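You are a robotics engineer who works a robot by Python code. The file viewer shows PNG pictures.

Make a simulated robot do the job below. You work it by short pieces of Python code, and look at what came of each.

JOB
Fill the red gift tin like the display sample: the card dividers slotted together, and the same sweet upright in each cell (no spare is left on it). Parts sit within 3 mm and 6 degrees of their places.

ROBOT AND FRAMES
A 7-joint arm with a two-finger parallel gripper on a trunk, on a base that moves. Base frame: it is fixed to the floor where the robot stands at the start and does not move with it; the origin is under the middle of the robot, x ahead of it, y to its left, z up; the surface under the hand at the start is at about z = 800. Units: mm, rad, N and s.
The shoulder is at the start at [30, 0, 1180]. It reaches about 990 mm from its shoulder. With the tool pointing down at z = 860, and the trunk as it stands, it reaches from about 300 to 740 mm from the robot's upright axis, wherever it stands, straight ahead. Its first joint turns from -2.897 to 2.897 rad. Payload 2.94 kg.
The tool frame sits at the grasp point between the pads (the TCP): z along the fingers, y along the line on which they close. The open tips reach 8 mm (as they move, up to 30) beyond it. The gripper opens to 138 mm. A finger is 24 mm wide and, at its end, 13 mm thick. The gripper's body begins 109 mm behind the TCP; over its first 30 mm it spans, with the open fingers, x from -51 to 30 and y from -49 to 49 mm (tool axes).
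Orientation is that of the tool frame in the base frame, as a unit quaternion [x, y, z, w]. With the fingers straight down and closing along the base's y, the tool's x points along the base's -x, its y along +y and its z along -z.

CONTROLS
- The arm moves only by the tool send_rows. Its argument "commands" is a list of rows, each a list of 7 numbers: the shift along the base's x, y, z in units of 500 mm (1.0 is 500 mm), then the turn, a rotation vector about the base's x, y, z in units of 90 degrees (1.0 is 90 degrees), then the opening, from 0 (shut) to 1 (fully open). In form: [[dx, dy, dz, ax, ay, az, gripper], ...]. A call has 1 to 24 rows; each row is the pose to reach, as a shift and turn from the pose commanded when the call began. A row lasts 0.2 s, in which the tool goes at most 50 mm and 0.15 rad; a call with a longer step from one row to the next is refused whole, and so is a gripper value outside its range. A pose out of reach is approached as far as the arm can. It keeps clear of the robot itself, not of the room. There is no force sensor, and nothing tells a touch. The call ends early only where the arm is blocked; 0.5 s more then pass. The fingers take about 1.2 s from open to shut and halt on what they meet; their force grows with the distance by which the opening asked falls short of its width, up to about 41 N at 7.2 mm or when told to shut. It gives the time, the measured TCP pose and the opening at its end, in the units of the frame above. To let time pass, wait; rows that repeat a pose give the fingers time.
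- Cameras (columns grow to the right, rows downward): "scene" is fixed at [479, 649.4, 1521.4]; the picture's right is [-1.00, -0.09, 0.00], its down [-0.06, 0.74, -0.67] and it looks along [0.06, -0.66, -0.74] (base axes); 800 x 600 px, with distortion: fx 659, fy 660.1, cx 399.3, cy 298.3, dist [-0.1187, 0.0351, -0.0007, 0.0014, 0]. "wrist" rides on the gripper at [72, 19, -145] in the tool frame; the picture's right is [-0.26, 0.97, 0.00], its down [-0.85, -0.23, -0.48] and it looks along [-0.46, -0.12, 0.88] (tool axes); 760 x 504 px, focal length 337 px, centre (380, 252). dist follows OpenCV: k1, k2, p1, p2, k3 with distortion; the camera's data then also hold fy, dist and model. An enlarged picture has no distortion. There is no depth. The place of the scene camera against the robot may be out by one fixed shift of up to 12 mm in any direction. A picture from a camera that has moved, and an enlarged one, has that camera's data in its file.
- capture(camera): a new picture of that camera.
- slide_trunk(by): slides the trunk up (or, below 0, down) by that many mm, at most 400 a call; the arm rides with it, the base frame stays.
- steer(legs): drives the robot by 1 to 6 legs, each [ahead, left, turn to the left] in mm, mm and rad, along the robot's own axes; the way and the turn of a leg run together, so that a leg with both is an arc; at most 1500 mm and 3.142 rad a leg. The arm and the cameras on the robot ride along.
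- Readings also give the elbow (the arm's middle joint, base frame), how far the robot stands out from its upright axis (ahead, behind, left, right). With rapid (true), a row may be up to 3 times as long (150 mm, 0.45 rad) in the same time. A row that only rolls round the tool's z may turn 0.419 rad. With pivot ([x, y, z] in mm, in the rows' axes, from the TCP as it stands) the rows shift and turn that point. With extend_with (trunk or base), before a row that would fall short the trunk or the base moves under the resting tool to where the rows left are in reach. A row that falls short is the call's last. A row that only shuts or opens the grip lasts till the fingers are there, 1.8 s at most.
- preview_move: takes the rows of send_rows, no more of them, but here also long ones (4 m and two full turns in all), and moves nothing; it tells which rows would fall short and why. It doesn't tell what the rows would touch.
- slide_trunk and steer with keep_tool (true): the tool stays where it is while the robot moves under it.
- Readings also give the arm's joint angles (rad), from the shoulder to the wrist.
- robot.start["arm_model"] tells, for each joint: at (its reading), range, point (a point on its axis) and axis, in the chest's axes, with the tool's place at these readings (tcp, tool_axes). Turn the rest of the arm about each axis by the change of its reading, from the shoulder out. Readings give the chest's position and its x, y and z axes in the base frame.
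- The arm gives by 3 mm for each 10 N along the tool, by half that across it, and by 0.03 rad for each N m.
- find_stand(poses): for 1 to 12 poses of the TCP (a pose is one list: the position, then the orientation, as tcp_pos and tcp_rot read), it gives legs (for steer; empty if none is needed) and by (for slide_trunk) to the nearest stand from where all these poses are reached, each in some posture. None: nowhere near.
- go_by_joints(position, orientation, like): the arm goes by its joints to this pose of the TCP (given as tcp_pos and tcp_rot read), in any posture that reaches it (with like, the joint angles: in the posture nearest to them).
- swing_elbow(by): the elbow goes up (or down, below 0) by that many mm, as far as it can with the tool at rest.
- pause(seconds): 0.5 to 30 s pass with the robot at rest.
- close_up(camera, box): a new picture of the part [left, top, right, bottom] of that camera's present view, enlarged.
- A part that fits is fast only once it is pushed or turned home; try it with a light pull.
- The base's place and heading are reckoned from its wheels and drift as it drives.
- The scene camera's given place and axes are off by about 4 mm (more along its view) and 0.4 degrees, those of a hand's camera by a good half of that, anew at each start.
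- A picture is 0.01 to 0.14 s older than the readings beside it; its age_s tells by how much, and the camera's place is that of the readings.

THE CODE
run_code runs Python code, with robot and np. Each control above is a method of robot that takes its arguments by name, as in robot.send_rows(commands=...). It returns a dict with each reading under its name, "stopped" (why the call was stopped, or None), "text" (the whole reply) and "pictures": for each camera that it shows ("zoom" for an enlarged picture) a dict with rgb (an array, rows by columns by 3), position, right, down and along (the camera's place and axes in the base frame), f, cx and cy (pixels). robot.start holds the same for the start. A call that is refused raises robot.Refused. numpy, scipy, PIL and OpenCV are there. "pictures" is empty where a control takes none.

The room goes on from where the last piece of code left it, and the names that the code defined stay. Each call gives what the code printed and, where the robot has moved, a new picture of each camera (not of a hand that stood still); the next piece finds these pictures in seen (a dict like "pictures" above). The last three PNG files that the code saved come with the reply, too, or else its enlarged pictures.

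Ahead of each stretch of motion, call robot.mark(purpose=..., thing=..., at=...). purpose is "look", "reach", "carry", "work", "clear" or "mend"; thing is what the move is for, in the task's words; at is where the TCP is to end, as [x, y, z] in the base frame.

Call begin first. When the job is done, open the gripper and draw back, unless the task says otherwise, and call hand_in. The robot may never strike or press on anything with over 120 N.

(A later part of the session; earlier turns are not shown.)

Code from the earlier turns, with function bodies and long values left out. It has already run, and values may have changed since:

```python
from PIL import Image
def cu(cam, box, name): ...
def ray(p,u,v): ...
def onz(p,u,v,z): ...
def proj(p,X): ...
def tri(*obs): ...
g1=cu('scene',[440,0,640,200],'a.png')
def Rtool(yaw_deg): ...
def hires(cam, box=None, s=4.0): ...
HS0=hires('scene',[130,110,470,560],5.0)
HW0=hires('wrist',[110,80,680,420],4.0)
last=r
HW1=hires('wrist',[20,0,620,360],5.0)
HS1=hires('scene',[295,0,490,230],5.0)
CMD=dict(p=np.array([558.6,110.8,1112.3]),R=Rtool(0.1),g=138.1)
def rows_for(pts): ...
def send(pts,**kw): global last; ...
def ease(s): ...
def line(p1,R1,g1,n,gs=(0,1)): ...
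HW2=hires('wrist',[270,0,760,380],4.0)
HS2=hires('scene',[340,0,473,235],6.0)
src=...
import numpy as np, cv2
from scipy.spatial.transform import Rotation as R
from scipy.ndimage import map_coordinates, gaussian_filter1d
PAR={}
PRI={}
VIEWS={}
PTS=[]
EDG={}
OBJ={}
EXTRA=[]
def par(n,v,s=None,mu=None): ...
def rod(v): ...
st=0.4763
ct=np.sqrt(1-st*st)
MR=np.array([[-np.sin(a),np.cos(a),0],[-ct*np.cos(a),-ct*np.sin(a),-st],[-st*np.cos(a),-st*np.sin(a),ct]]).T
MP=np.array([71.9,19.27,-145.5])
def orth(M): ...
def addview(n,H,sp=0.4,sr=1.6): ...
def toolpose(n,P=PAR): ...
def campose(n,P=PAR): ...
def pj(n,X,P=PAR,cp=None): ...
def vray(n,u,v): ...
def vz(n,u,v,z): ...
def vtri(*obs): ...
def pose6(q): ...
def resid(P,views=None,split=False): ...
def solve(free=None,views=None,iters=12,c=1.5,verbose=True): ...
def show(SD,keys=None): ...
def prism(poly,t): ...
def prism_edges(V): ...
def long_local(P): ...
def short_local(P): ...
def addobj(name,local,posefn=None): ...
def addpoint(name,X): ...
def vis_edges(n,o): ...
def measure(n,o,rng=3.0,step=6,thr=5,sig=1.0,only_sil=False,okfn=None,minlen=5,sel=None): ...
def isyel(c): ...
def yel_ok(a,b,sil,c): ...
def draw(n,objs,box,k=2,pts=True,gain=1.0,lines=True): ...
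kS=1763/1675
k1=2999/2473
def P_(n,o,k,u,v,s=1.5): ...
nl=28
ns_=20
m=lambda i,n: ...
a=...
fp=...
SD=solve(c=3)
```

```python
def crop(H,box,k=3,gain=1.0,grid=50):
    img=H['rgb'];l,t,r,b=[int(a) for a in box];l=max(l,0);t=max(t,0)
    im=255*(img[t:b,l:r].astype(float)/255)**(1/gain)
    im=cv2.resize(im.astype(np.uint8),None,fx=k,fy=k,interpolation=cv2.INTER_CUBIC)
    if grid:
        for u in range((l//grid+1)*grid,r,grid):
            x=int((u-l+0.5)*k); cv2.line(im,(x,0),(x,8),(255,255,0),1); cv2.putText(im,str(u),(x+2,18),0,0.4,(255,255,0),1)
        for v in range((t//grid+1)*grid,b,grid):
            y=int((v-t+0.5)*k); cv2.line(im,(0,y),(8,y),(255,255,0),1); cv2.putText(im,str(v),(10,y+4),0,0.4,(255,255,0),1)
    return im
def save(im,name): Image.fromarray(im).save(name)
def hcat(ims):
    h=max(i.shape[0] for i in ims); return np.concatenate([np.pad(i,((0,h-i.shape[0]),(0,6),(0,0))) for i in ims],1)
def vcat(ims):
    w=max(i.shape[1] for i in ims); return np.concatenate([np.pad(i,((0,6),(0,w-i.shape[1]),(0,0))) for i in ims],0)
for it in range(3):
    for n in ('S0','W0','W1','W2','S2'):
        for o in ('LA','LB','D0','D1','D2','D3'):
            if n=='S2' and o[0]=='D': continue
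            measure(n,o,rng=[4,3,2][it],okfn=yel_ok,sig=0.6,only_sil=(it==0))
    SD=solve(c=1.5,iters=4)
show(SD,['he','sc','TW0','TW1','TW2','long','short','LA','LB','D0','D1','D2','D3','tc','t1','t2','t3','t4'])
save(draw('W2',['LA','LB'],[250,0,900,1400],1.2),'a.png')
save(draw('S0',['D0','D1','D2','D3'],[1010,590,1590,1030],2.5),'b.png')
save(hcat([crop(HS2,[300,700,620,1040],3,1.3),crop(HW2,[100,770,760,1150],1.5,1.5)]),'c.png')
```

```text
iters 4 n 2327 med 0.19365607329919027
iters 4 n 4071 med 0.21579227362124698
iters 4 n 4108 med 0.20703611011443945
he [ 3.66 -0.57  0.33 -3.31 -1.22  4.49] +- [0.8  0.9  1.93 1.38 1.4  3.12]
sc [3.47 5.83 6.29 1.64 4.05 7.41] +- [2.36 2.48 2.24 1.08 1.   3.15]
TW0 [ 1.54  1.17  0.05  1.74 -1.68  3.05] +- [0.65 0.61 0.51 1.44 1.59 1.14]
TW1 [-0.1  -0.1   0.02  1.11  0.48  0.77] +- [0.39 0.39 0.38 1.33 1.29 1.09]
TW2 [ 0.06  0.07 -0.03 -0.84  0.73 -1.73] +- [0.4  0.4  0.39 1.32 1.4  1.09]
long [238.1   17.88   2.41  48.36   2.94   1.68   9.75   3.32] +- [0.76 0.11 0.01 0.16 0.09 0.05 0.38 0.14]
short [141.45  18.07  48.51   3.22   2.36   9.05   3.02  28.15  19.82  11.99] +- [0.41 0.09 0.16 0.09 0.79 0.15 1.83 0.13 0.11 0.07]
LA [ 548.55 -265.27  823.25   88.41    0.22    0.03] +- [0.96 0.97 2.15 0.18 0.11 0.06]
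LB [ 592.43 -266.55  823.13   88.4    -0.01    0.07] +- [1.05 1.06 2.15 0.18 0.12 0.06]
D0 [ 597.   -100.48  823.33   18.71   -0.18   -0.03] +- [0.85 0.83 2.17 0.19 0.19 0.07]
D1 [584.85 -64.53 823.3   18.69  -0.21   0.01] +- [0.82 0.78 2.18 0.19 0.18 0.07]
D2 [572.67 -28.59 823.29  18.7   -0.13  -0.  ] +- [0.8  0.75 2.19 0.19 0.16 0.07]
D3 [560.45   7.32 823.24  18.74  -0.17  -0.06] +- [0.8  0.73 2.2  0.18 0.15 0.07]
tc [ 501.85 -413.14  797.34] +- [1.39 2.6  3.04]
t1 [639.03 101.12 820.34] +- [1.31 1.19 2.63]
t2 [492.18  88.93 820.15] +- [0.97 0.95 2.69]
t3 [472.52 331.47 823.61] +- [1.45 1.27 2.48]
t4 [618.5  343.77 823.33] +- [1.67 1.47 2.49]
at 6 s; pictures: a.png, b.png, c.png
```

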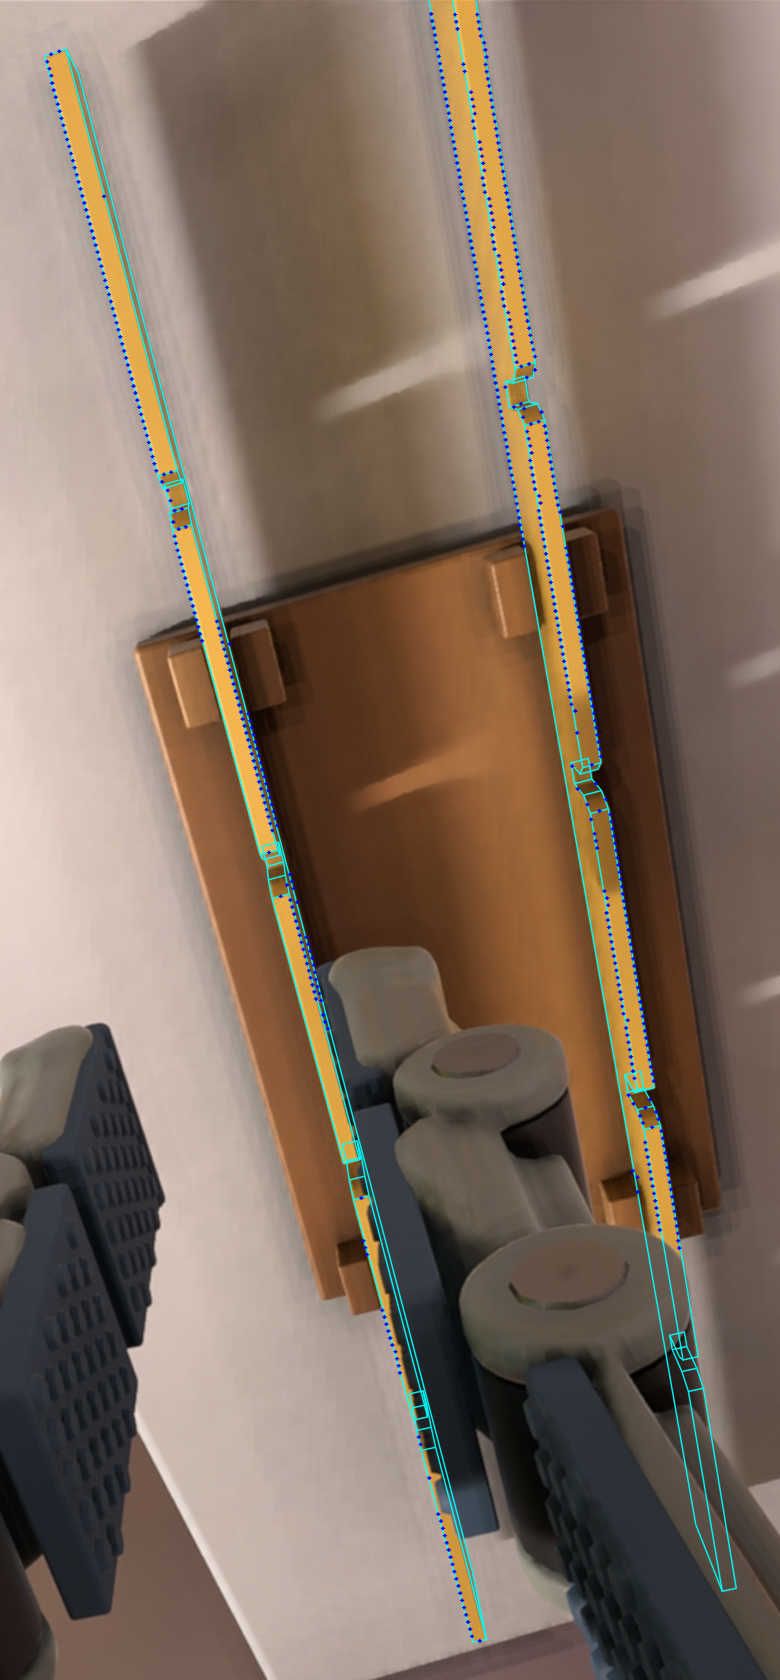

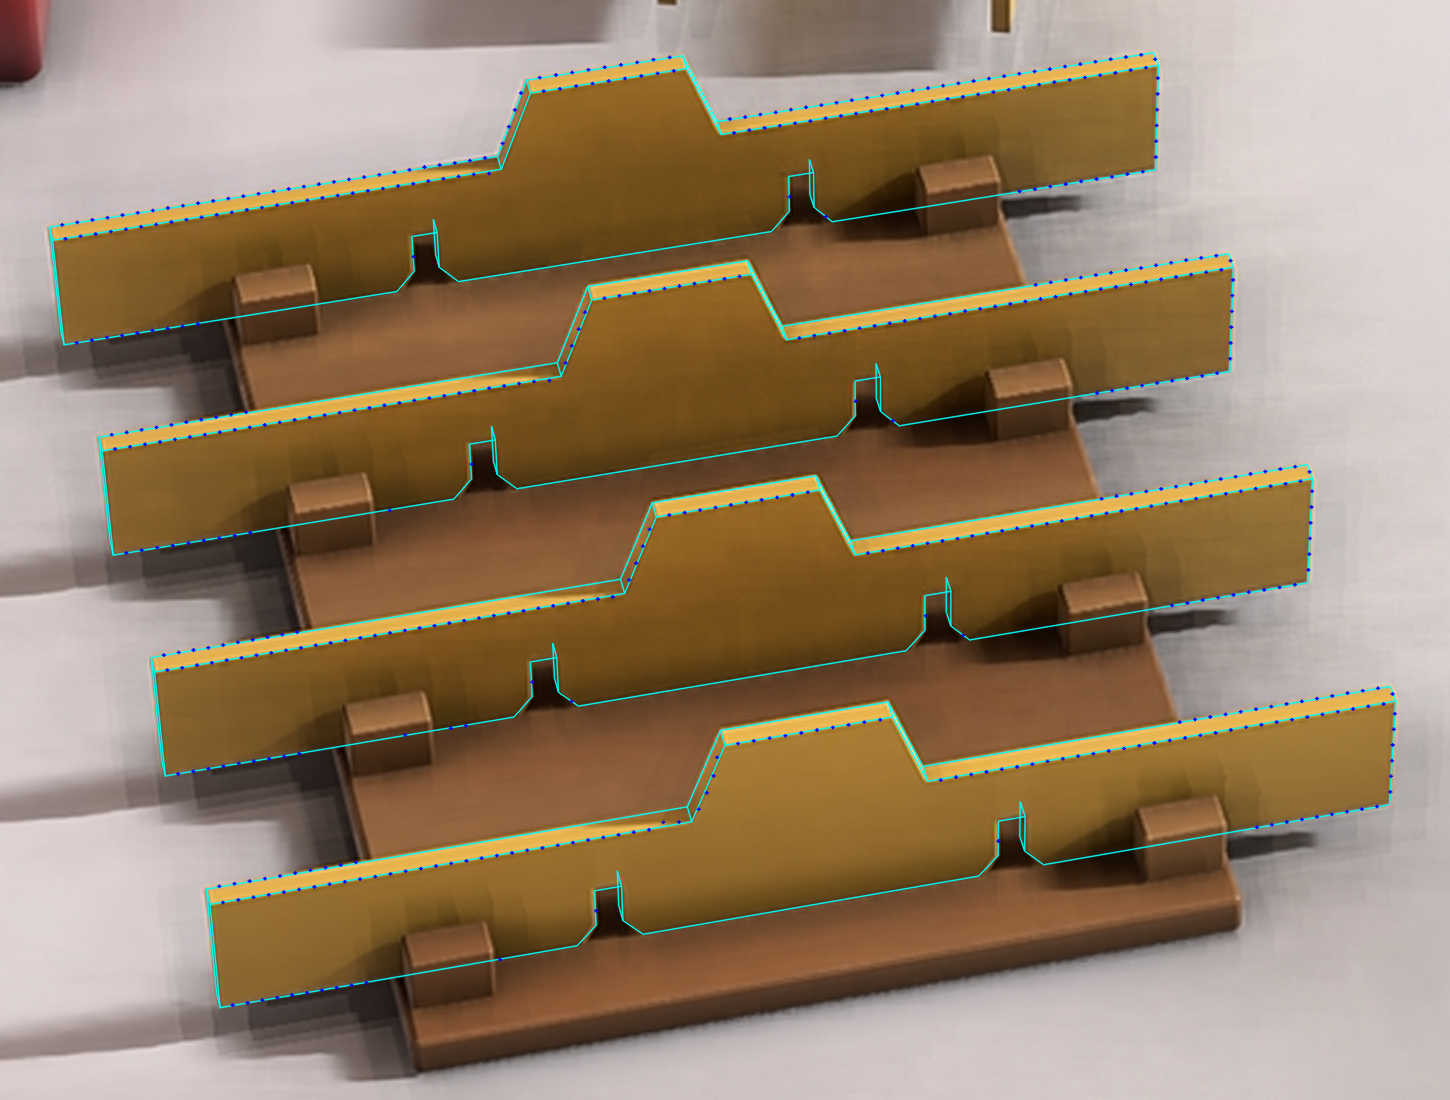

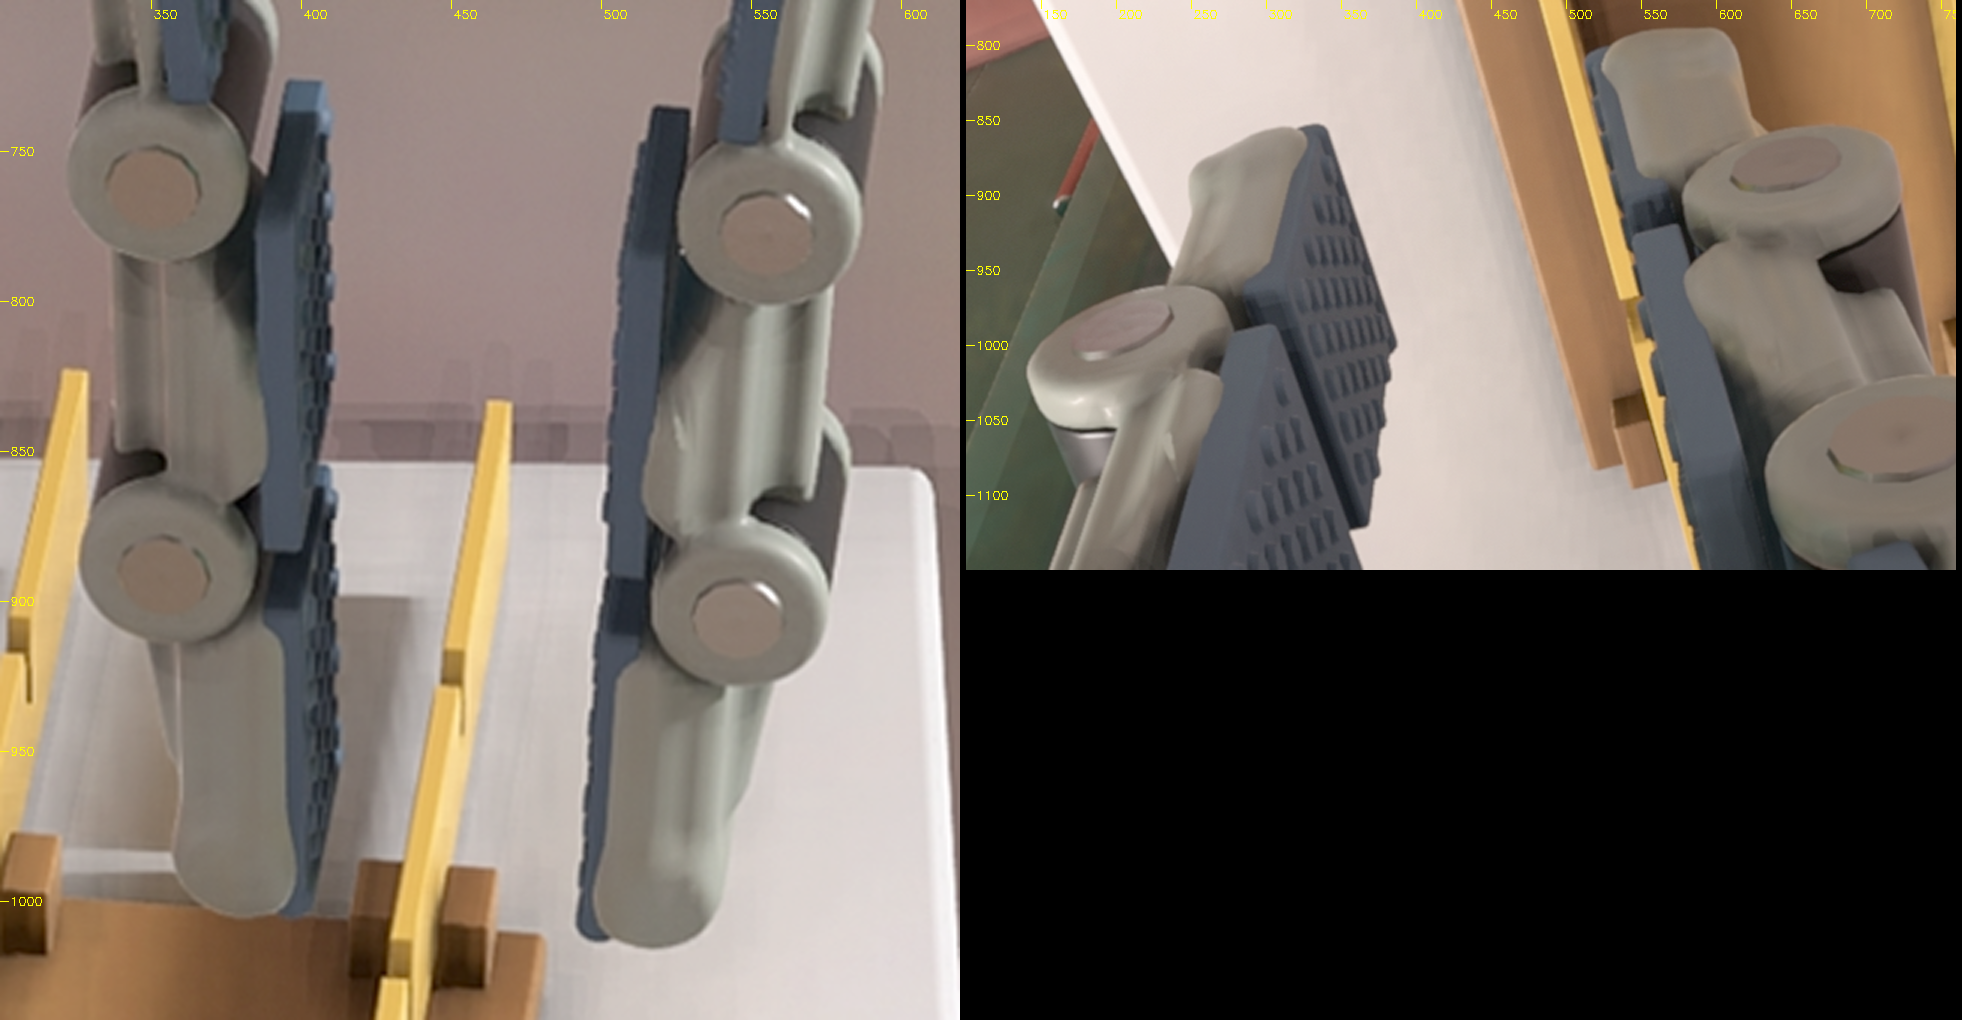

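```python
addview('S1',HS1); g1['cam']='scene'; addview('Sg',g1)
par('fing',[14,14,30],[3,5,5])   # disc face x, disc y beyond pad face, pivot spacing
par('fm',[1.5],[3])
def fingers(name,wv,gap,z0):
    par('F'+name,[gap,z0],[0.5,10])
    def verts(P):
        Rt,pt=toolpose(wv,P); x,a,l=P['fing']; g,z=P['F'+name]; b=P['fm'][0]
        return np.array([[x,-g/2-a,z],[x,g/2+a,z],[x,-g/2-a-b,z-l],[x,g/2+a+b,z-l]])@Rt.T+pt
    OBJ['F'+name]=dict(verts=verts)
fingers('2','W2',24.4,-5); fingers('0','W0',138.1,-27)
for k,uv in enumerate([(545,906),(354.7,891.3),(555,777.3),(351,762.3)]): P_('S2','F2',k,*uv,0.8)
for k,uv in enumerate([(204.5,988.5),(647.2,879.2),(125,1200),(725,1061)]): P_('W2','F2',k,*uv,1.2)
for k,uv in enumerate([(310,886),(1928,497),(55,1193)]): P_('W0','F0',k,*uv,1.5)
par('screw',[22,49,-118,-172],[5,0.6,10,10])
for nm,wv in (('sc0','W0'),('sc1','W1')):
    def verts(P,wv=wv):
        Rt,pt=toolpose(wv,P); a,y,z1,z2=P['screw']
        return np.array([[-a,y,z2],[a,y,z2],[-a,y,z1],[a,y,z1]])@Rt.T+pt
    OBJ[nm]=dict(verts=verts)
for k,uv in enumerate([(207,208),(470,221),(224,449),(473,462)]): P_('S1','sc1',k,*uv,1.0)
for k,uv in enumerate([(248,24),(389,31),(234,157),(367,163)]): P_('Sg','sc0',k,*uv,1.0)
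for it in range(2):
    SD=solve(c=3 if it==0 else 1.5,iters=6)
    for n in ('S0','W0','W1','W2','S2'):
        for o in ('LA','LB','D0','D1','D2','D3'):
            if n=='S2' and o[0]=='D': continue
            measure(n,o,rng=2.5,okfn=yel_ok,sig=0.6)
SD=solve(c=1.5,iters=6)
show(SD,['he','sc','TW0','TW1','TW2','fing','fm','F0','F2','screw','long','short','LA','LB','D0','D3','tc','t1','t2','t3','t4'])
for k,v in resid(PAR,split=True).items():
    if k[0]=='p' and (k[3][0] in 'Fs'): print(k,v)
def intool(n,wv,u,v,axis,val):
    o,d=vray(n,u,v); Rt,pt=toolpose(wv); o=Rt.T@(o-pt); d=Rt.T@d
    return o+d*(val-o[axis])/d[axis]
print('tips S2',intool('S2','W2',499,1012.7,0,12),intool('S2','W2',398.3,1004.7,0,12))
print('tips W2',intool('W2','W2',338,853,0,12),intool('W2','W2',514,806,0,12),intool('W2','W2',387,1000,0,-12))
print('tips W0',intool('W0','W0',544,701,0,12),intool('W0','W0',624,846,0,-12),intool('W0','W0',1634,428,0,12),intool('W0','W0',1647,606,0,-12))
```

```text
iters 4 n 4146 med 0.2211706133435236
iters 4 n 4147 med 0.21474738557205653
iters 5 n 4168 med 0.2138002525420822
he [ 3.95 -0.58  0.43 -4.27 -1.58  4.53] +- [0.29 0.19 1.8  1.02 1.14 0.98]
sc [3.5  5.6  6.35 1.92 4.27 7.71] +- [0.88 1.17 2.03 0.92 0.88 1.15]
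TW0 [2.39 1.21 0.39 0.97 0.39 3.17] +- [0.4  0.38 0.38 1.16 1.22 1.04]
TW1 [ 0.03 -0.06  0.02  0.18  0.35  1.12] +- [0.36 0.38 0.35 1.11 1.17 0.99]
TW2 [-0.09  0.03 -0.04 -0.46 -0.29 -1.26] +- [0.36 0.38 0.36 1.24 1.24 0.99]
fing [13.4  13.58 39.94] +- [0.34 0.24 0.17]
fm [1.06] +- [0.11]
F0 [137.91 -28.78] +- [0.41 1.83]
F2 [24.59 -7.65] +- [0.41 1.83]
screw [  20.95   48.82 -123.14 -164.95] +- [0.08 0.57 1.87 1.86]
long [238.14  17.9    2.41  48.38   2.79   1.75   8.36   3.15] +- [0.38 0.1  0.01 0.08 0.1  0.06 0.2  0.13]
short [141.37  18.07  48.48   3.23   2.18   9.05   2.99  28.15  19.79  11.98] +- [0.21 0.07 0.1  0.09 1.13 0.15 1.65 0.1  0.09 0.06]
LA [ 548.68 -265.1   823.19   88.43    0.16   -0.  ] +- [0.39 0.51 1.89 0.07 0.1  0.05]
LB [ 592.56 -266.37  823.05   88.42   -0.05    0.04] +- [0.4  0.52 1.89 0.07 0.12 0.05]
D0 [ 597.05 -100.21  823.42   18.72   -0.15   -0.02] +- [0.36 0.39 1.89 0.08 0.18 0.07]
D3 [560.48   7.55 823.36  18.75  -0.18  -0.05] +- [0.37 0.36 1.89 0.08 0.14 0.06]
tc [ 502.05 -413.07  797.11] +- [0.77 2.37 2.87]
t1 [639.02 101.33 820.45] +- [0.85 0.77 2.36]
t2 [492.22  89.14 820.36] +- [0.7  0.77 2.43]
t3 [472.53 331.54 823.86] +- [0.74 0.77 2.11]
t4 [618.42 343.87 823.47] +- [0.82 0.8  2.13]
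('p', 100, 'S2', 'F2', '0') [-0.5   0.03]
('p', 101, 'S2', 'F2', '1') [-1.6   0.27]
('p', 102, 'S2', 'F2', '2') [-0.65  0.4 ]
('p', 103, 'S2', 'F2', '3') [-1.56  0.38]
('p', 104, 'W2', 'F2', '0') [-0.69  0.54]
('p', 105, 'W2', 'F2', '1') [-0.64 -0.34]
('p', 106, 'W2', 'F2', '2') [0.27 0.25]
('p', 107, 'W2', 'F2', '3') [-0.19  0.79]
('p', 108, 'W0', 'F0', '0') [0.69 0.47]
('p', 109, 'W0', 'F0', '1') [0.07 0.31]
('p', 110, 'W0', 'F0', '2') [-1.82 -1.4 ]
('p', 111, 'S1', 'sc1', '0') [-0.46  0.18]
('p', 112, 'S1', 'sc1', '1') [ 0.09 -0.13]
('p', 113, 'S1', 'sc1', '2') [ 0.18 -0.1 ]
('p', 114, 'S1', 'sc1', '3') [-0.14 -0.07]
('p', 115, 'Sg', 'sc0', '0') [0.45 0.39]
('p', 116, 'Sg', 'sc0', '1') [-0.02 -0.42]
('p', 117, 'Sg', 'sc0', '2') [ 0.23 -0.01]
('p', 118, 'Sg', 'sc0', '3') [0.33 0.41]
tips S2 [ 12.   -14.53  29.34] [12.   13.46 29.29]
tips W2 [ 12.   -12.51  28.57] [12.   12.5  29.11] [-12.   -12.52  28.88]
tips W0 [ 12.   -70.21   8.44] [-12.   -69.93   8.68] [12.   69.01  7.48] [-12.    69.05   8.  ]
at 6 s; pictures: none, as the robot has not moved
```

```python
PRI['F0']=(np.array([138.1,-28.8]),np.array([0.5,0.3]))
def yaw_of(Rm):
    return np.degrees((R.from_matrix(Rm)*Rtool(0).inv()).as_rotvec())
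def cmd_err(wv,cmd=None):
    cmd=cmd or CMD
    Rt,pt=toolpose(wv); return pt-cmd['p'], (R.from_matrix(Rt)*cmd['R'].inv()).as_rotvec()*1000
print('pose',toolpose('W2')[1],yaw_of(toolpose('W2')[0]),'err',cmd_err('W2'))
def glide(p1,R1,g1,n,lat=(0,1),ver=(0,1),gs=(0,1),rot=None):
    p0,R0,g0=CMD['p'],CMD['R'],CMD['g']; p1=np.array(p1,float); rv=(R1*R0.inv()).as_rotvec(); out=[]
    ph=lambda s,w: float(np.clip((s-w[0])/(w[1]-w[0]),0,1))
    for i in range(1,n+1):
        s=i/n; a=ease(ph(s,lat)); b=ease(ph(s,ver)); c=ease(ph(s,rot or lat))
        out.append((p0+(p1-p0)*[a,a,b],R.from_rotvec(rv*c)*R0,g0+(g1-g0)*ph(s,gs)))
    return out
ep,er=cmd_err('W2')
tgt=np.array([548.7,-265.1,838.8]); Rg=Rtool(88.43-180)
r=send(glide(tgt-ep*0.7,R.from_rotvec(-er/1000*0.7)*Rg,14,7,lat=(0,0.55),gs=(0.2,0.8)))
```

```text
pose [ 540.31 -252.38  892.86] [  0.11   0.1  -91.69] err (array([-0.19,  0.62, -0.14]), array([ 2.32, -0.25, -0.68]))
t 8.2 n 7 stopped None tcp [548.8, -266.4, 838.6] err [-0.03 -0.87 -0.3 ] rot err mrad [-2.6   1.3  -1.36] gap 13.9
at 8 s; pictures: scene, wrist
```

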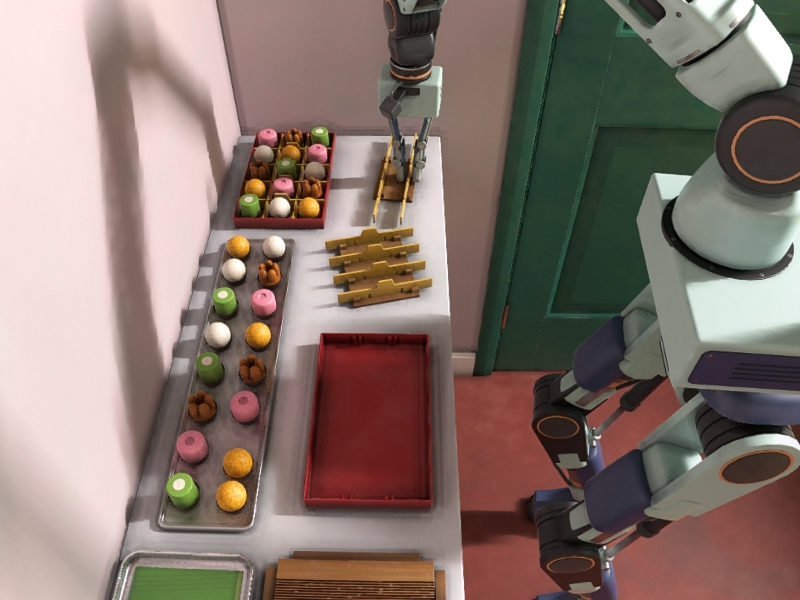

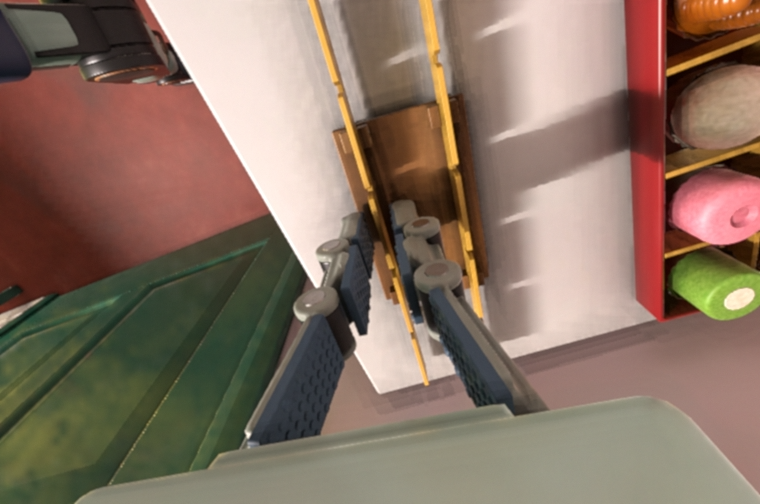

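```python
def wview(n,box=[280,0,520,400],s=4.0):
    H=hires('wrist',box,s); H['read']=last; addview(n,H); VIEWS[n]['cmd']=dict(CMD); return H
def sview(n,box,s=6.0):
    H=hires('scene',box,s); H['read']=last; addview(n,H); return H
def track(n,objs,free,rngs=(10,6,3,2),ok=yel_ok,views=None):
    for i,rg in enumerate(rngs):
        cnt=[measure(n,o,rng=rg,okfn=ok,sig=0.6,only_sil=(i<len(rngs)-2)) for o in objs]
        SD=solve(free=free,views=views or [n],c=max(1.5,rg/1.5),iters=4,verbose=(i==len(rngs)-1))
    print(cnt); return SD
def rel(wv,o):
    Rt,pt=toolpose(wv); Ro,po=OBJ[o]['pose'](PAR)
    M=Rt.T@Ro
    u=M[:,0]*np.sign(M[0,0]); w=M[:,2]
    print(o,'in tool: pos',Rt.T@(po-pt),'yaw deg %.2f pitch %.2f lean %.2f'%(np.degrees(np.arctan2(u[1],u[0])),np.degrees(np.arcsin(u[2])),np.degrees(np.arcsin(w[1]))))
wview('W3')
SD=track('W3',['LA','LB'],['TW3']); show(SD)
print(toolpose('W3')[1],yaw_of(toolpose('W3')[0]),cmd_err('W3')); rel('W3','LA')
save(draw('W3',['LA','LB'],[0,0,960,1600],1),'a.png')
```

```text
iters 3 n 923 med 0.2961056053118664
[424, 499]
TW3 [-0.35  0.59  0.28  1.87  1.82  0.06] +- [0.02 0.02 0.04 0.55 0.9  0.11]
[ 548.8  -265.58  839.28] [ -0.23   0.06 -91.69] (array([-0.02, -0.05,  0.39]), array([-0.28,  3.05, -2.58]))
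LA in tool: pos [ 0.51 -0.09 16.09] yaw deg -0.12 pitch -0.11 lean -0.02
at 8 s; pictures: a.png
```

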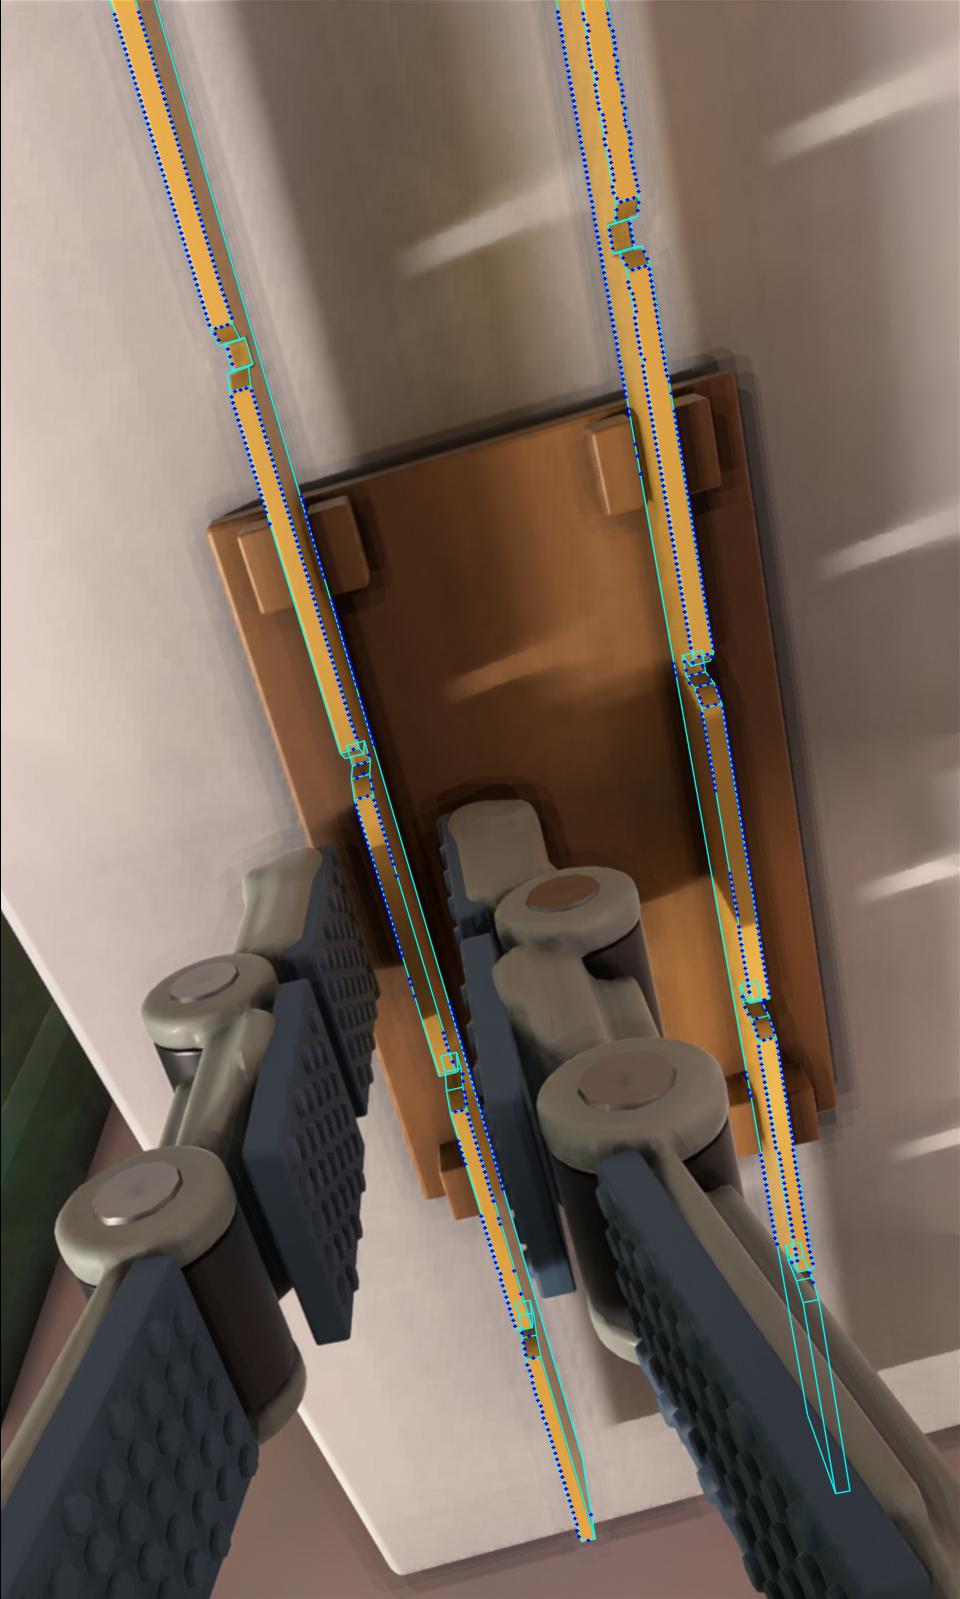

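```python
a=cu('scene',[335,325,415,355],'a.png'); a['cam']='scene'
save(vcat([crop(HS0,[1130,1120,1430,1230],5,1.8),crop(HS0,[1080,1920,1420,2040],4.5,1.8)]),'a.png')
save(hcat([crop(HW1,[2620,200,2790,560],4,1.8),crop(HW1,[1670,570,1860,900],4,1.8)]),'b.png')
save(hcat([crop(HW0,[1990,200,2120,450],5,1.8),crop(HS0,[690,500,930,630],4,1.5)]),'c.png')
```

```text
at 8 s; pictures: a.png, b.png, c.png
```

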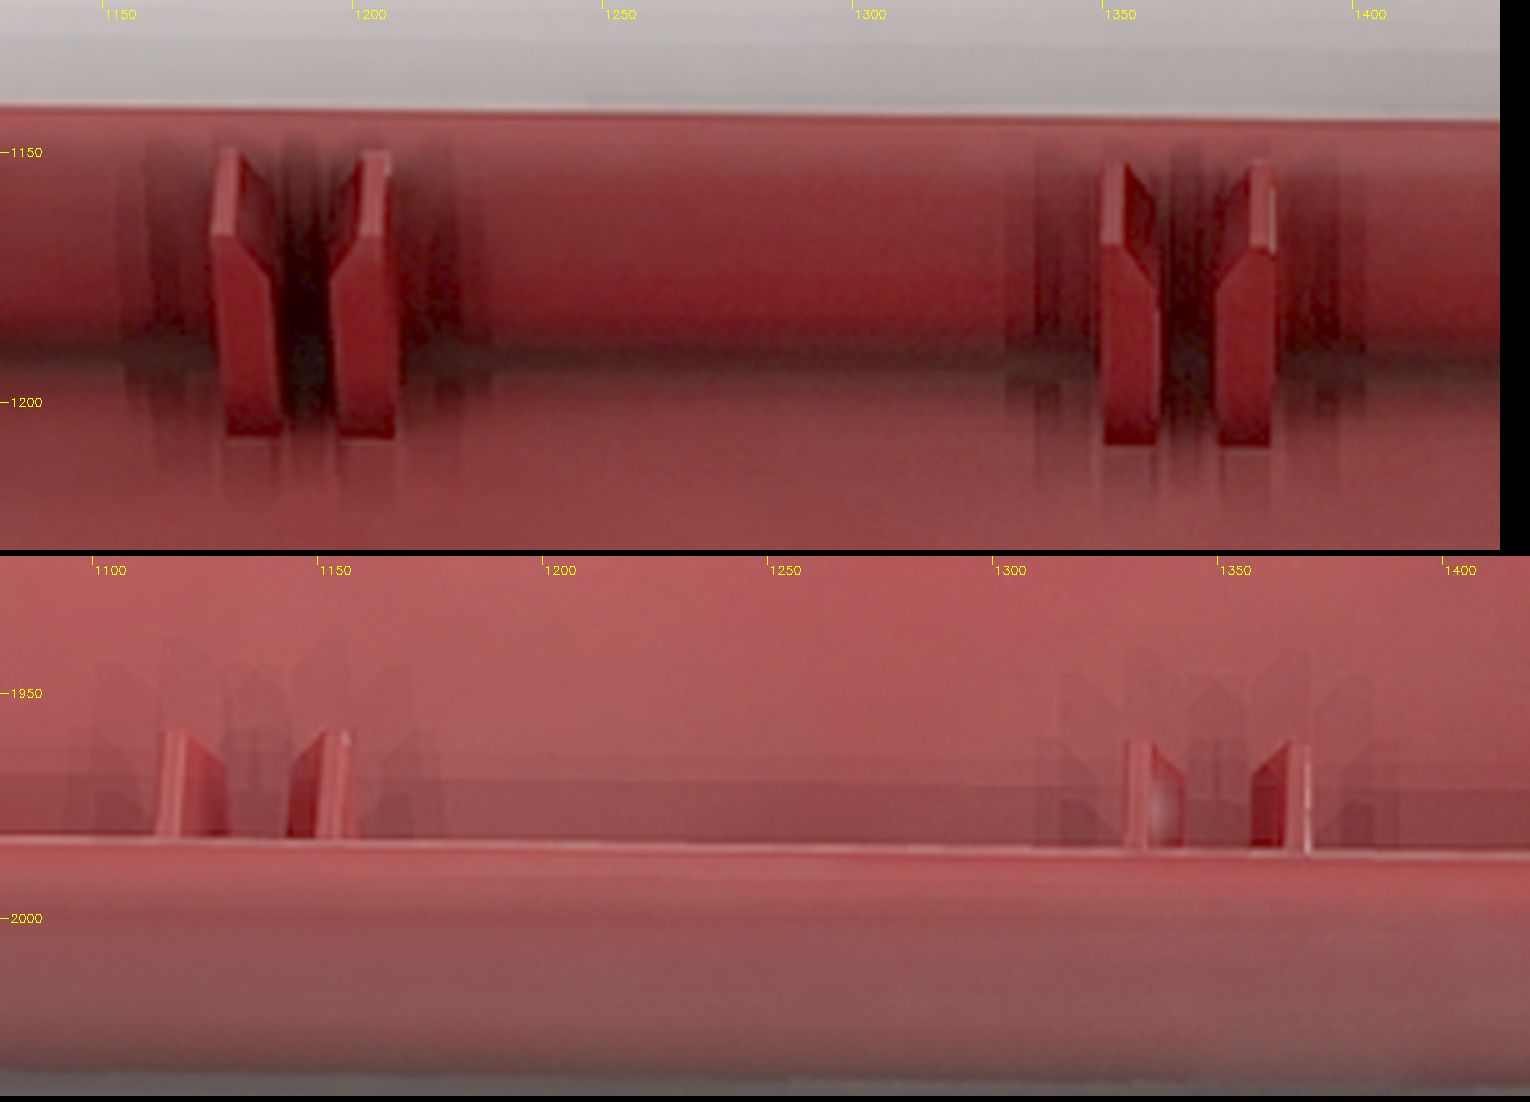

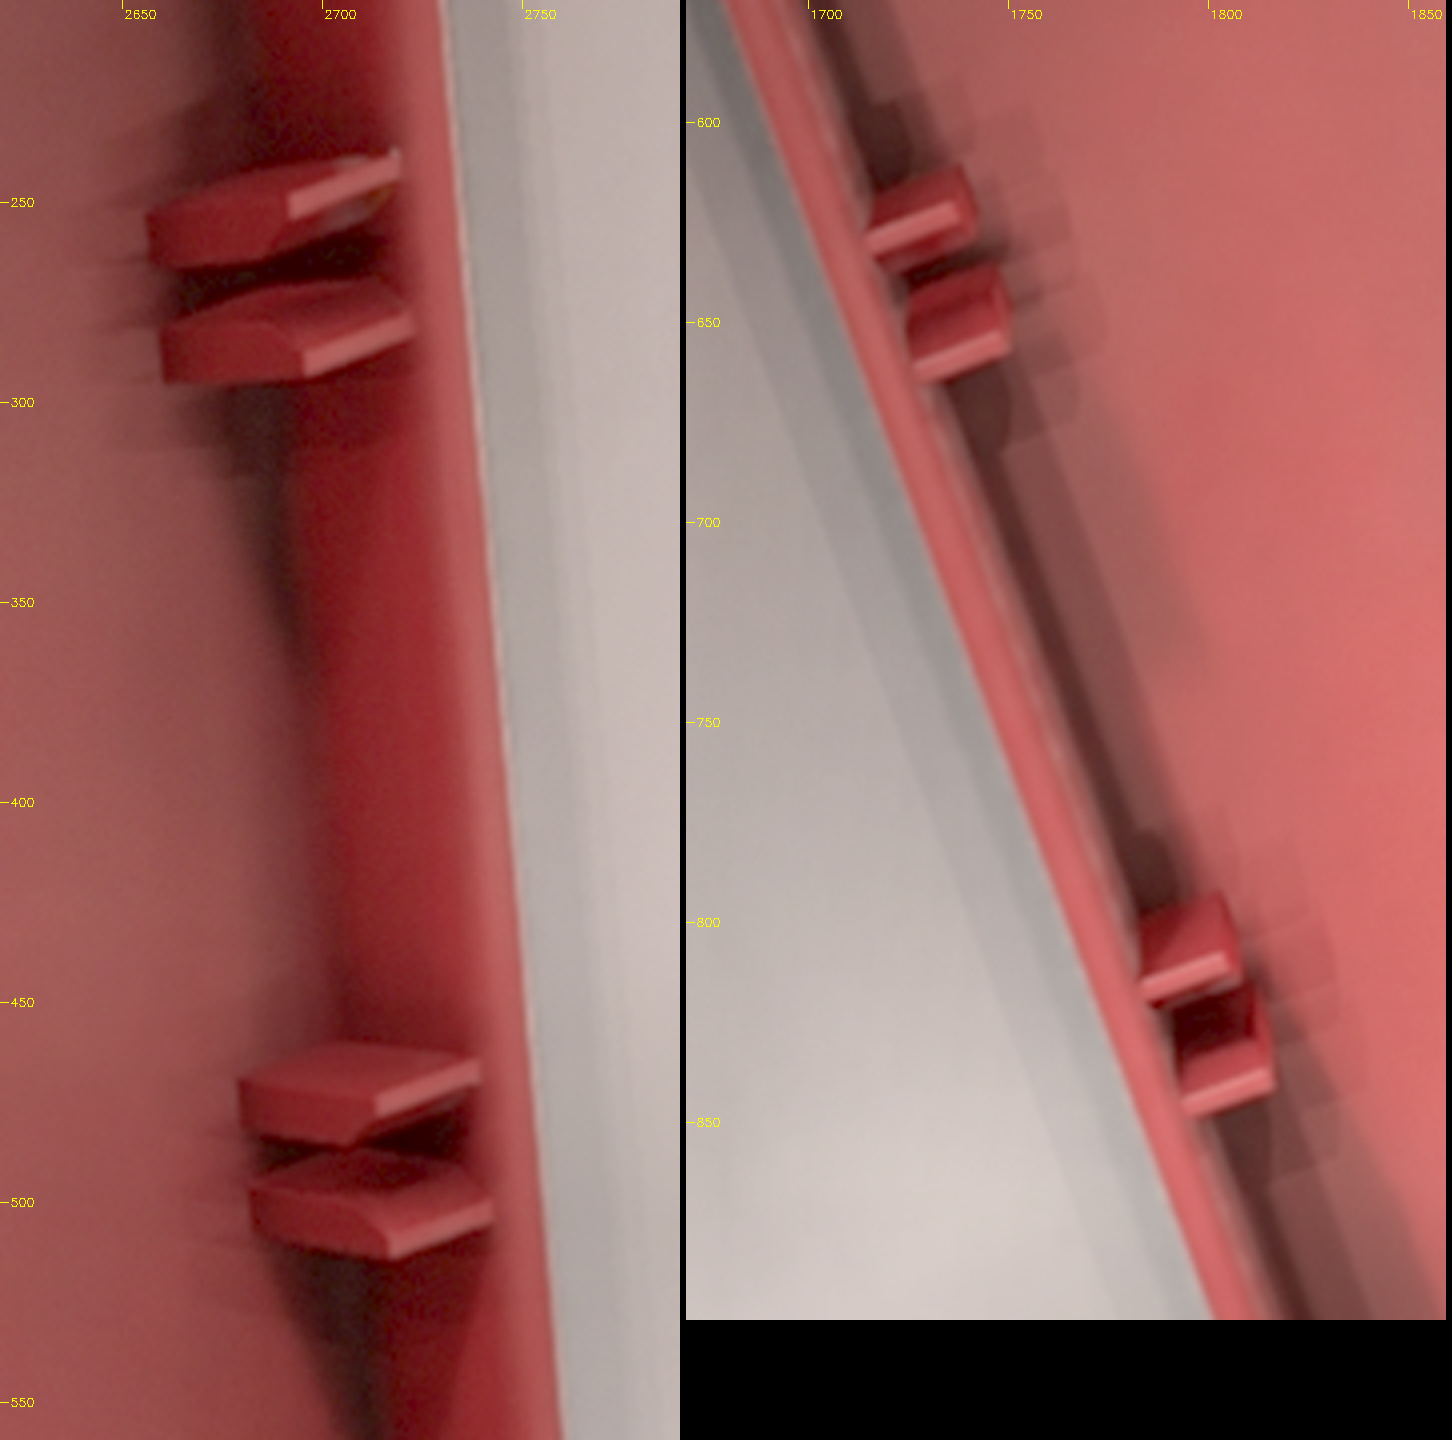

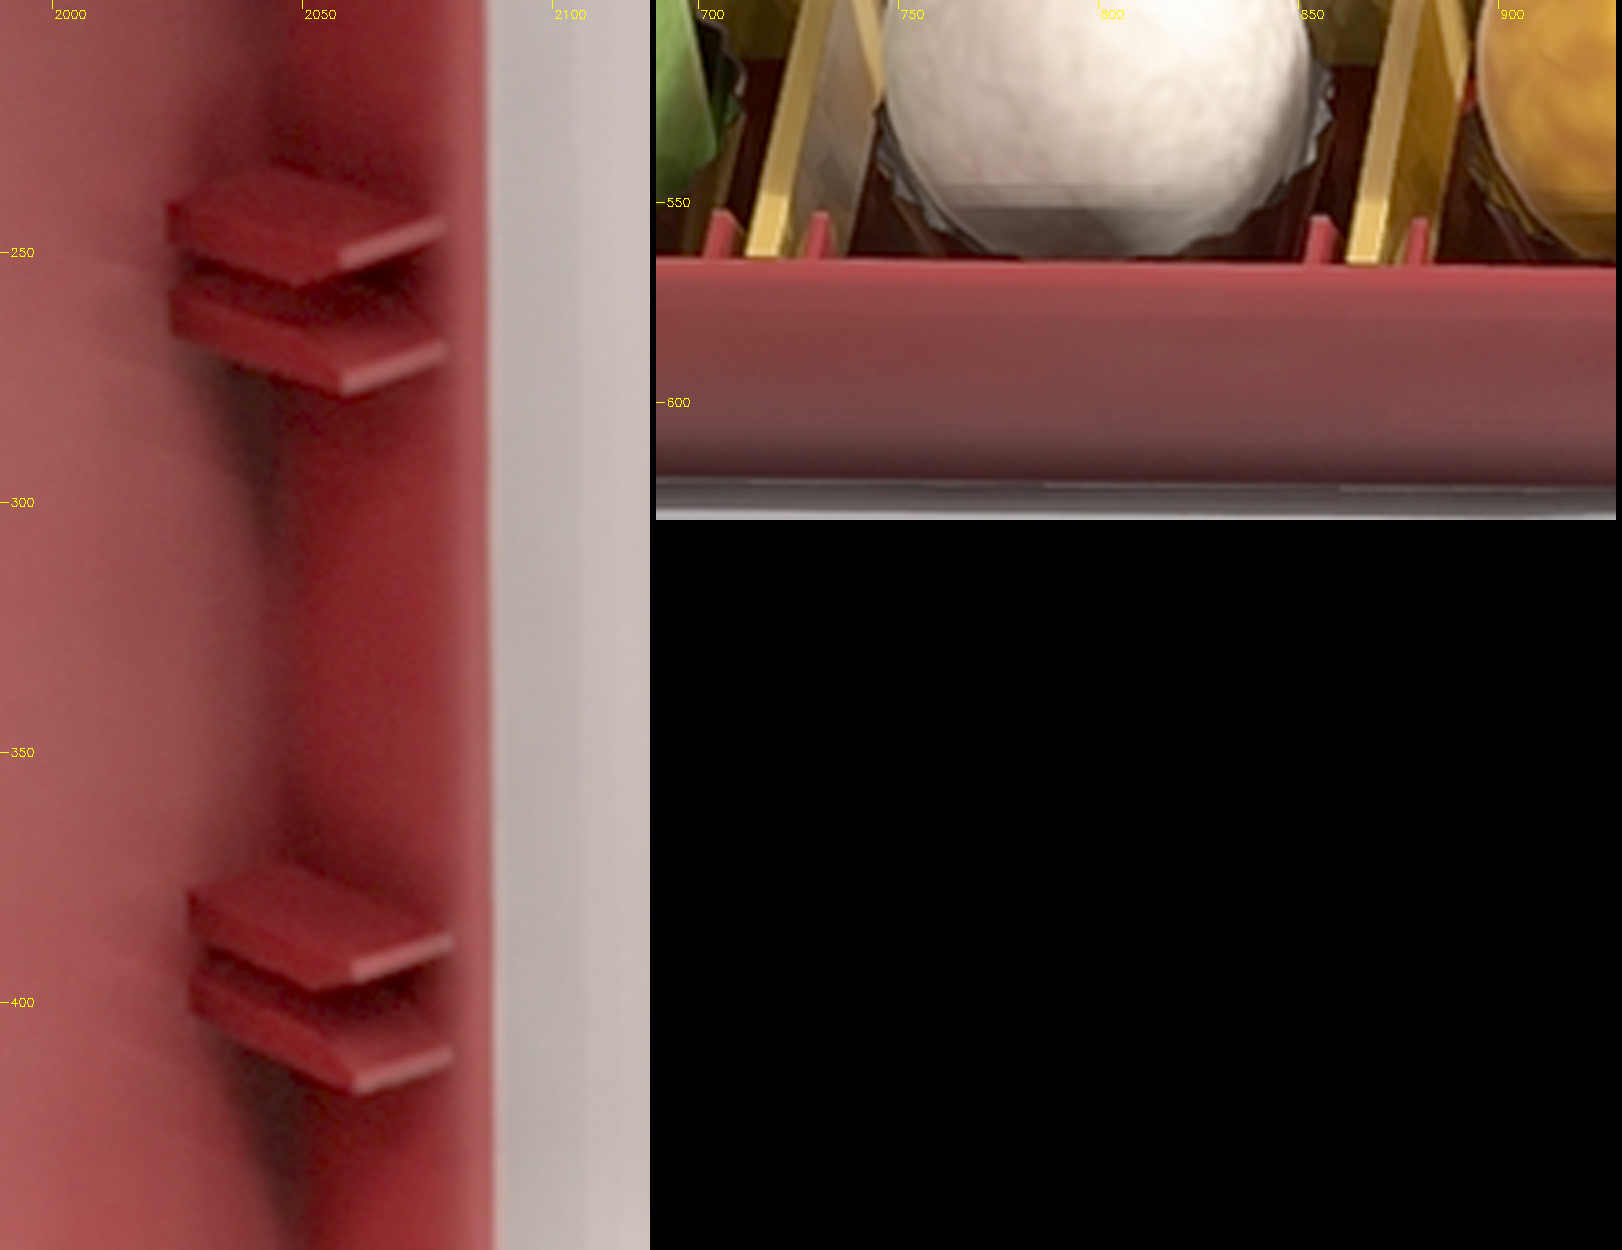

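```python
PTS[:]=[p for p in PTS if p[1] not in ('t1','t2','t3','t4','tc') and not (p[1]=='pA' and p[0]=='W0')]
for k in ('t1','t2','t3','t4','tc'): PAR.pop(k); OBJ.pop(k)
par('tin',[555.5,216.4,802,4.7,0,0],[20,20,20,5,0.02,0.02])
par('tind',[147,245,20,2, 120.3,114,18, 4.0,3.1],[5,5,5,1, 3,3,3, 1,1])  # outer W,L, rim H, floor t; inner half L, rib front, rib H; top centre off, bottom centre off
RR=1.0
def tin_local(P):
    W,L,H,ft,li,lf,hr,ot,ob=P['tind']; p=P['long'][3]; V=[]
    for z in (-ft+RR,H-RR):
        V+=[(-W/2+RR,-L/2+RR,z),(W/2-RR,-L/2+RR,z),(W/2-RR,L/2-RR,z),(-W/2+RR,L/2-RR,z)]
    for e in (-1,1):
        for sx,so in ((1,1),(1,-1),(-1,1),(-1,-1)):   # ribs A..D
            V+=[(sx*p/2+so*ot,e*lf,hr),(sx*p/2+so*ot,e*li,hr),(sx*p/2+so*ob,e*lf,0)]
    return np.array(V)
def rib(e,r,k): return 8+(0 if e<0 else 12)+'ABCD'.index(r)*3+k
def tin_edges(V):
    N=[np.array(a,float) for a in ((0,-1,0),(1,0,0),(0,1,0),(-1,0,0))];E=[]
    for i in range(4):
        j=(i+1)%4; E.append((4+i,4+j,N[i],np.array([0,0,1.]))); E.append((i,j,N[i],np.array([0,0,-1.])))
    return E
addobj('tin',tin_local); OBJ['tin']['edges']=tin_edges
def C_(n,o,k,x,y,org,z,off=(0,0),s=1.0): PTS.append((n,o,k,org[0]+(x-off[0]+0.5)/z-0.5,org[1]+(y-off[1]+0.5)/z-0.5,s))
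for r_,ps in zip('ABCD',[[(222,236),(231,149),(253.5,437)],[(371,237),(377,152),(367,438)],[(1112,246),(1115,163),(1130,445)],[(1263,249),(1262,162),(1244,446)]]):
    for k,q in enumerate(ps): C_('S0','tin',rib(-1,r_,k),*q,(1130,1120),5,s=0.7)
for r_,q in zip('ABCD',[(174,731),(335,731),(1138,740),(1298,742)]): C_('S0','tin',rib(1,r_,0),*q,(1080,1920),4.5,(0,556),s=0.7)
for r_,ps in zip('DCBA',[[(289,206),(399,163),(149,240)],[(304,363),(410,321),(163,358)],[(378,1106),(479,1070),(241,1104)],[(390,1247),(490,1209),(251,1214)]]):
    for k,q in enumerate(ps): C_('W1','tin',rib(1,r_,k),*q,(2620,200),4,s=0.8)
for r_,q in zip('DCBA',[(955,211),(1003,341),(1226,963),(1270,1077)]): C_('W1','tin',rib(-1,r_,0),*q,(1670,570),4,(686,0),s=0.8)
for r_,ps in zip('DCBA',[[(341,257),(442,225)],[(343,383),(444,350)],[(354,970),(451,941)],[(356,1085),(450,1055)]]):
    for k,q in enumerate(ps): C_('W0','tin',rib(1,r_,k),*q,(1990,200),5,s=0.8)
def isred(c): return c[0]>1.45*c[1] and c[0]>1.4*c[2] and c[0]>35
def measure_tin(n,rng=4,o='tin',sig=0.8):
    H=VIEWS[n]['H'];img=H['rgb'];hh,ww=img.shape[:2];V=OBJ[o]['verts'](PAR);q=pj(n,V);C,p=campose(n);cen=q[4:8].mean(0)
    I=[];J=[];U=[];W=[];ts=np.arange(-rng-4,rng+4.01,0.5)
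    for i,j,sil in vis_edges(n,o):
        if not sil: continue
        got=[]
        for s in np.linspace(0.04,0.96,50):
            X=V[i]+(V[j]-V[i])*s;Z=(X-p)@C[:,2]
            if Z<30: continue
            D=(q[j]-q[i])/np.linalg.norm(q[j]-q[i]);N=np.array([-D[1],D[0]]);c0=pj(n,X)[0]
            if N@(c0-cen)<0:N=-N
            nn=np.cross(X-p,V[j]-V[i]);nn/=np.linalg.norm(nn);sh=abs((pj(n,X+nn*RR)[0]-c0)@N);c=c0+N*sh
            if not(14<c[0]<ww-14 and 14<c[1]<hh-14): continue
            g=c[None,None]+ts[:,None,None]*N+np.array([-2,0,2])[None,:,None]*D
            prof=np.stack([map_coordinates(img[...,k],[g[...,1],g[...,0]],order=1,output=float).mean(1) for k in range(3)],1)
            gr=gaussian_filter1d(prof[:,1]+prof[:,2],1.2,order=1,mode='nearest')
            k=np.argmax(np.where(np.abs(ts)<=rng,gr,0))
            if gr[k]<4 or gr[k]<gr[k-1] or gr[k]<gr[k+1]: continue
            a_,b_=prof[k-7],prof[k+7]
            if not isred(a_) or b_[0]>1.3*b_[2] or b_[0]<b_[2]*0.95: continue
            off=ts[k]+0.25*(gr[k-1]-gr[k+1])/(gr[k-1]-2*gr[k]+gr[k+1]-1e-9)
            got.append(c0+N*off)
        for u in got: I.append(i);J.append(j);U.append(u);W.append(min(1,np.sqrt(6/len(got)))/sig*(1 if i>=4 else 0.4))
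    if I: EDG[(n,o)]=(np.array(I),np.array(J),np.array(U),np.array(W))
    return len(I)
SD=solve(free=['tin','tind'],c=3); show(SD)
for rg in (8,4,3):
    print([measure_tin(n,rg) for n in ('S0','W0','W1')])
    SD=solve(free=['tin','tind'] if rg>3 else None,c=max(1.5,rg/2),iters=5)
show(SD,['he','sc','tin','tind','long','short','LA','LB','D0','D1','D2','D3'])
for k,v in resid(PAR,split=True).items():
    if k[0]=='p' and k[3]=='tin' and np.abs(v).max()>1.2: print(k,v)
    if k[0]=='e' and k[2]=='tin': print(k,np.median(np.abs(v)))
rel('W3','LA')
save(draw('S0',['tin'],[890,1110,1600,2070],1.4),'a.png')
```

```text
iters 3 n 5139 med 0.24190357590220185
tin [555.66 216.94 803.67   4.79   0.01  -0.01] +- [0.03 0.04 0.15 0.02 0.02 0.02]
tind [147.   245.    20.     2.   119.84 113.95  17.69   4.04   3.17] +- [5.   5.   5.   1.   0.09 0.05 0.16 0.03 0.07]
[109, 74, 76]
iters 3 n 5398 med 0.23157482451816158
[107, 78, 73]
iters 3 n 5397 med 0.2316439951274958
[119, 78, 73]
iters 5 n 5409 med 0.2243700339073892
he [ 3.87 -0.46  0.21 -3.45 -1.16  4.46] +- [0.26 0.17 0.44 0.94 0.96 0.93]
sc [3.43 6.23 5.95 1.16 4.3  7.89] +- [0.83 1.03 1.02 0.76 0.73 1.01]
tin [555.65 216.91 803.37   4.8    0.    -0.01] +- [0.46 0.46 0.6  0.06 0.02 0.02]
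tind [148.82 245.8   18.38   3.35 119.94 114.04  17.76   4.04   3.16] +- [0.23 0.35 0.24 0.43 0.17 0.15 0.17 0.04 0.07]
long [238.33  18.01   2.39  48.41   2.78   1.77   8.38   3.11] +- [0.31 0.1  0.01 0.06 0.07 0.04 0.12 0.09]
short [141.49  18.07  48.51   3.22   2.19   9.04   3.03  28.16  19.78  11.97] +- [0.18 0.07 0.09 0.09 1.11 0.15 1.67 0.1  0.09 0.06]
LA [ 548.77 -265.53  823.11   88.44   -0.06    0.03] +- [0.28 0.38 0.51 0.06 0.08 0.04]
LB [ 592.71 -266.76  822.95   88.43    0.06    0.07] +- [0.29 0.39 0.51 0.06 0.1  0.04]
D0 [ 597.16 -100.46  823.25   18.75   -0.12   -0.02] +- [0.28 0.32 0.53 0.08 0.18 0.07]
D1 [584.99 -64.49 823.22  18.72  -0.16   0.02] +- [0.29 0.32 0.53 0.07 0.16 0.06]
D2 [572.78 -28.54 823.21  18.75  -0.11   0.  ] +- [0.3  0.32 0.53 0.07 0.15 0.06]
D3 [560.54   7.38 823.16  18.77  -0.17  -0.05] +- [0.31 0.32 0.54 0.07 0.14 0.06]
('p', 130, 'W1', 'tin', '22') [-0.58 -2.11]
('e', 'S0', 'tin') 0.12140669225016629
('e', 'W0', 'tin') 0.1349283021371815
('e', 'W1', 'tin') 0.06441455153837343
LA in tool: pos [ 0.42 -0.12 16.05] yaw deg -0.12 pitch -0.12 lean -0.22
at 8 s; pictures: a.png
```

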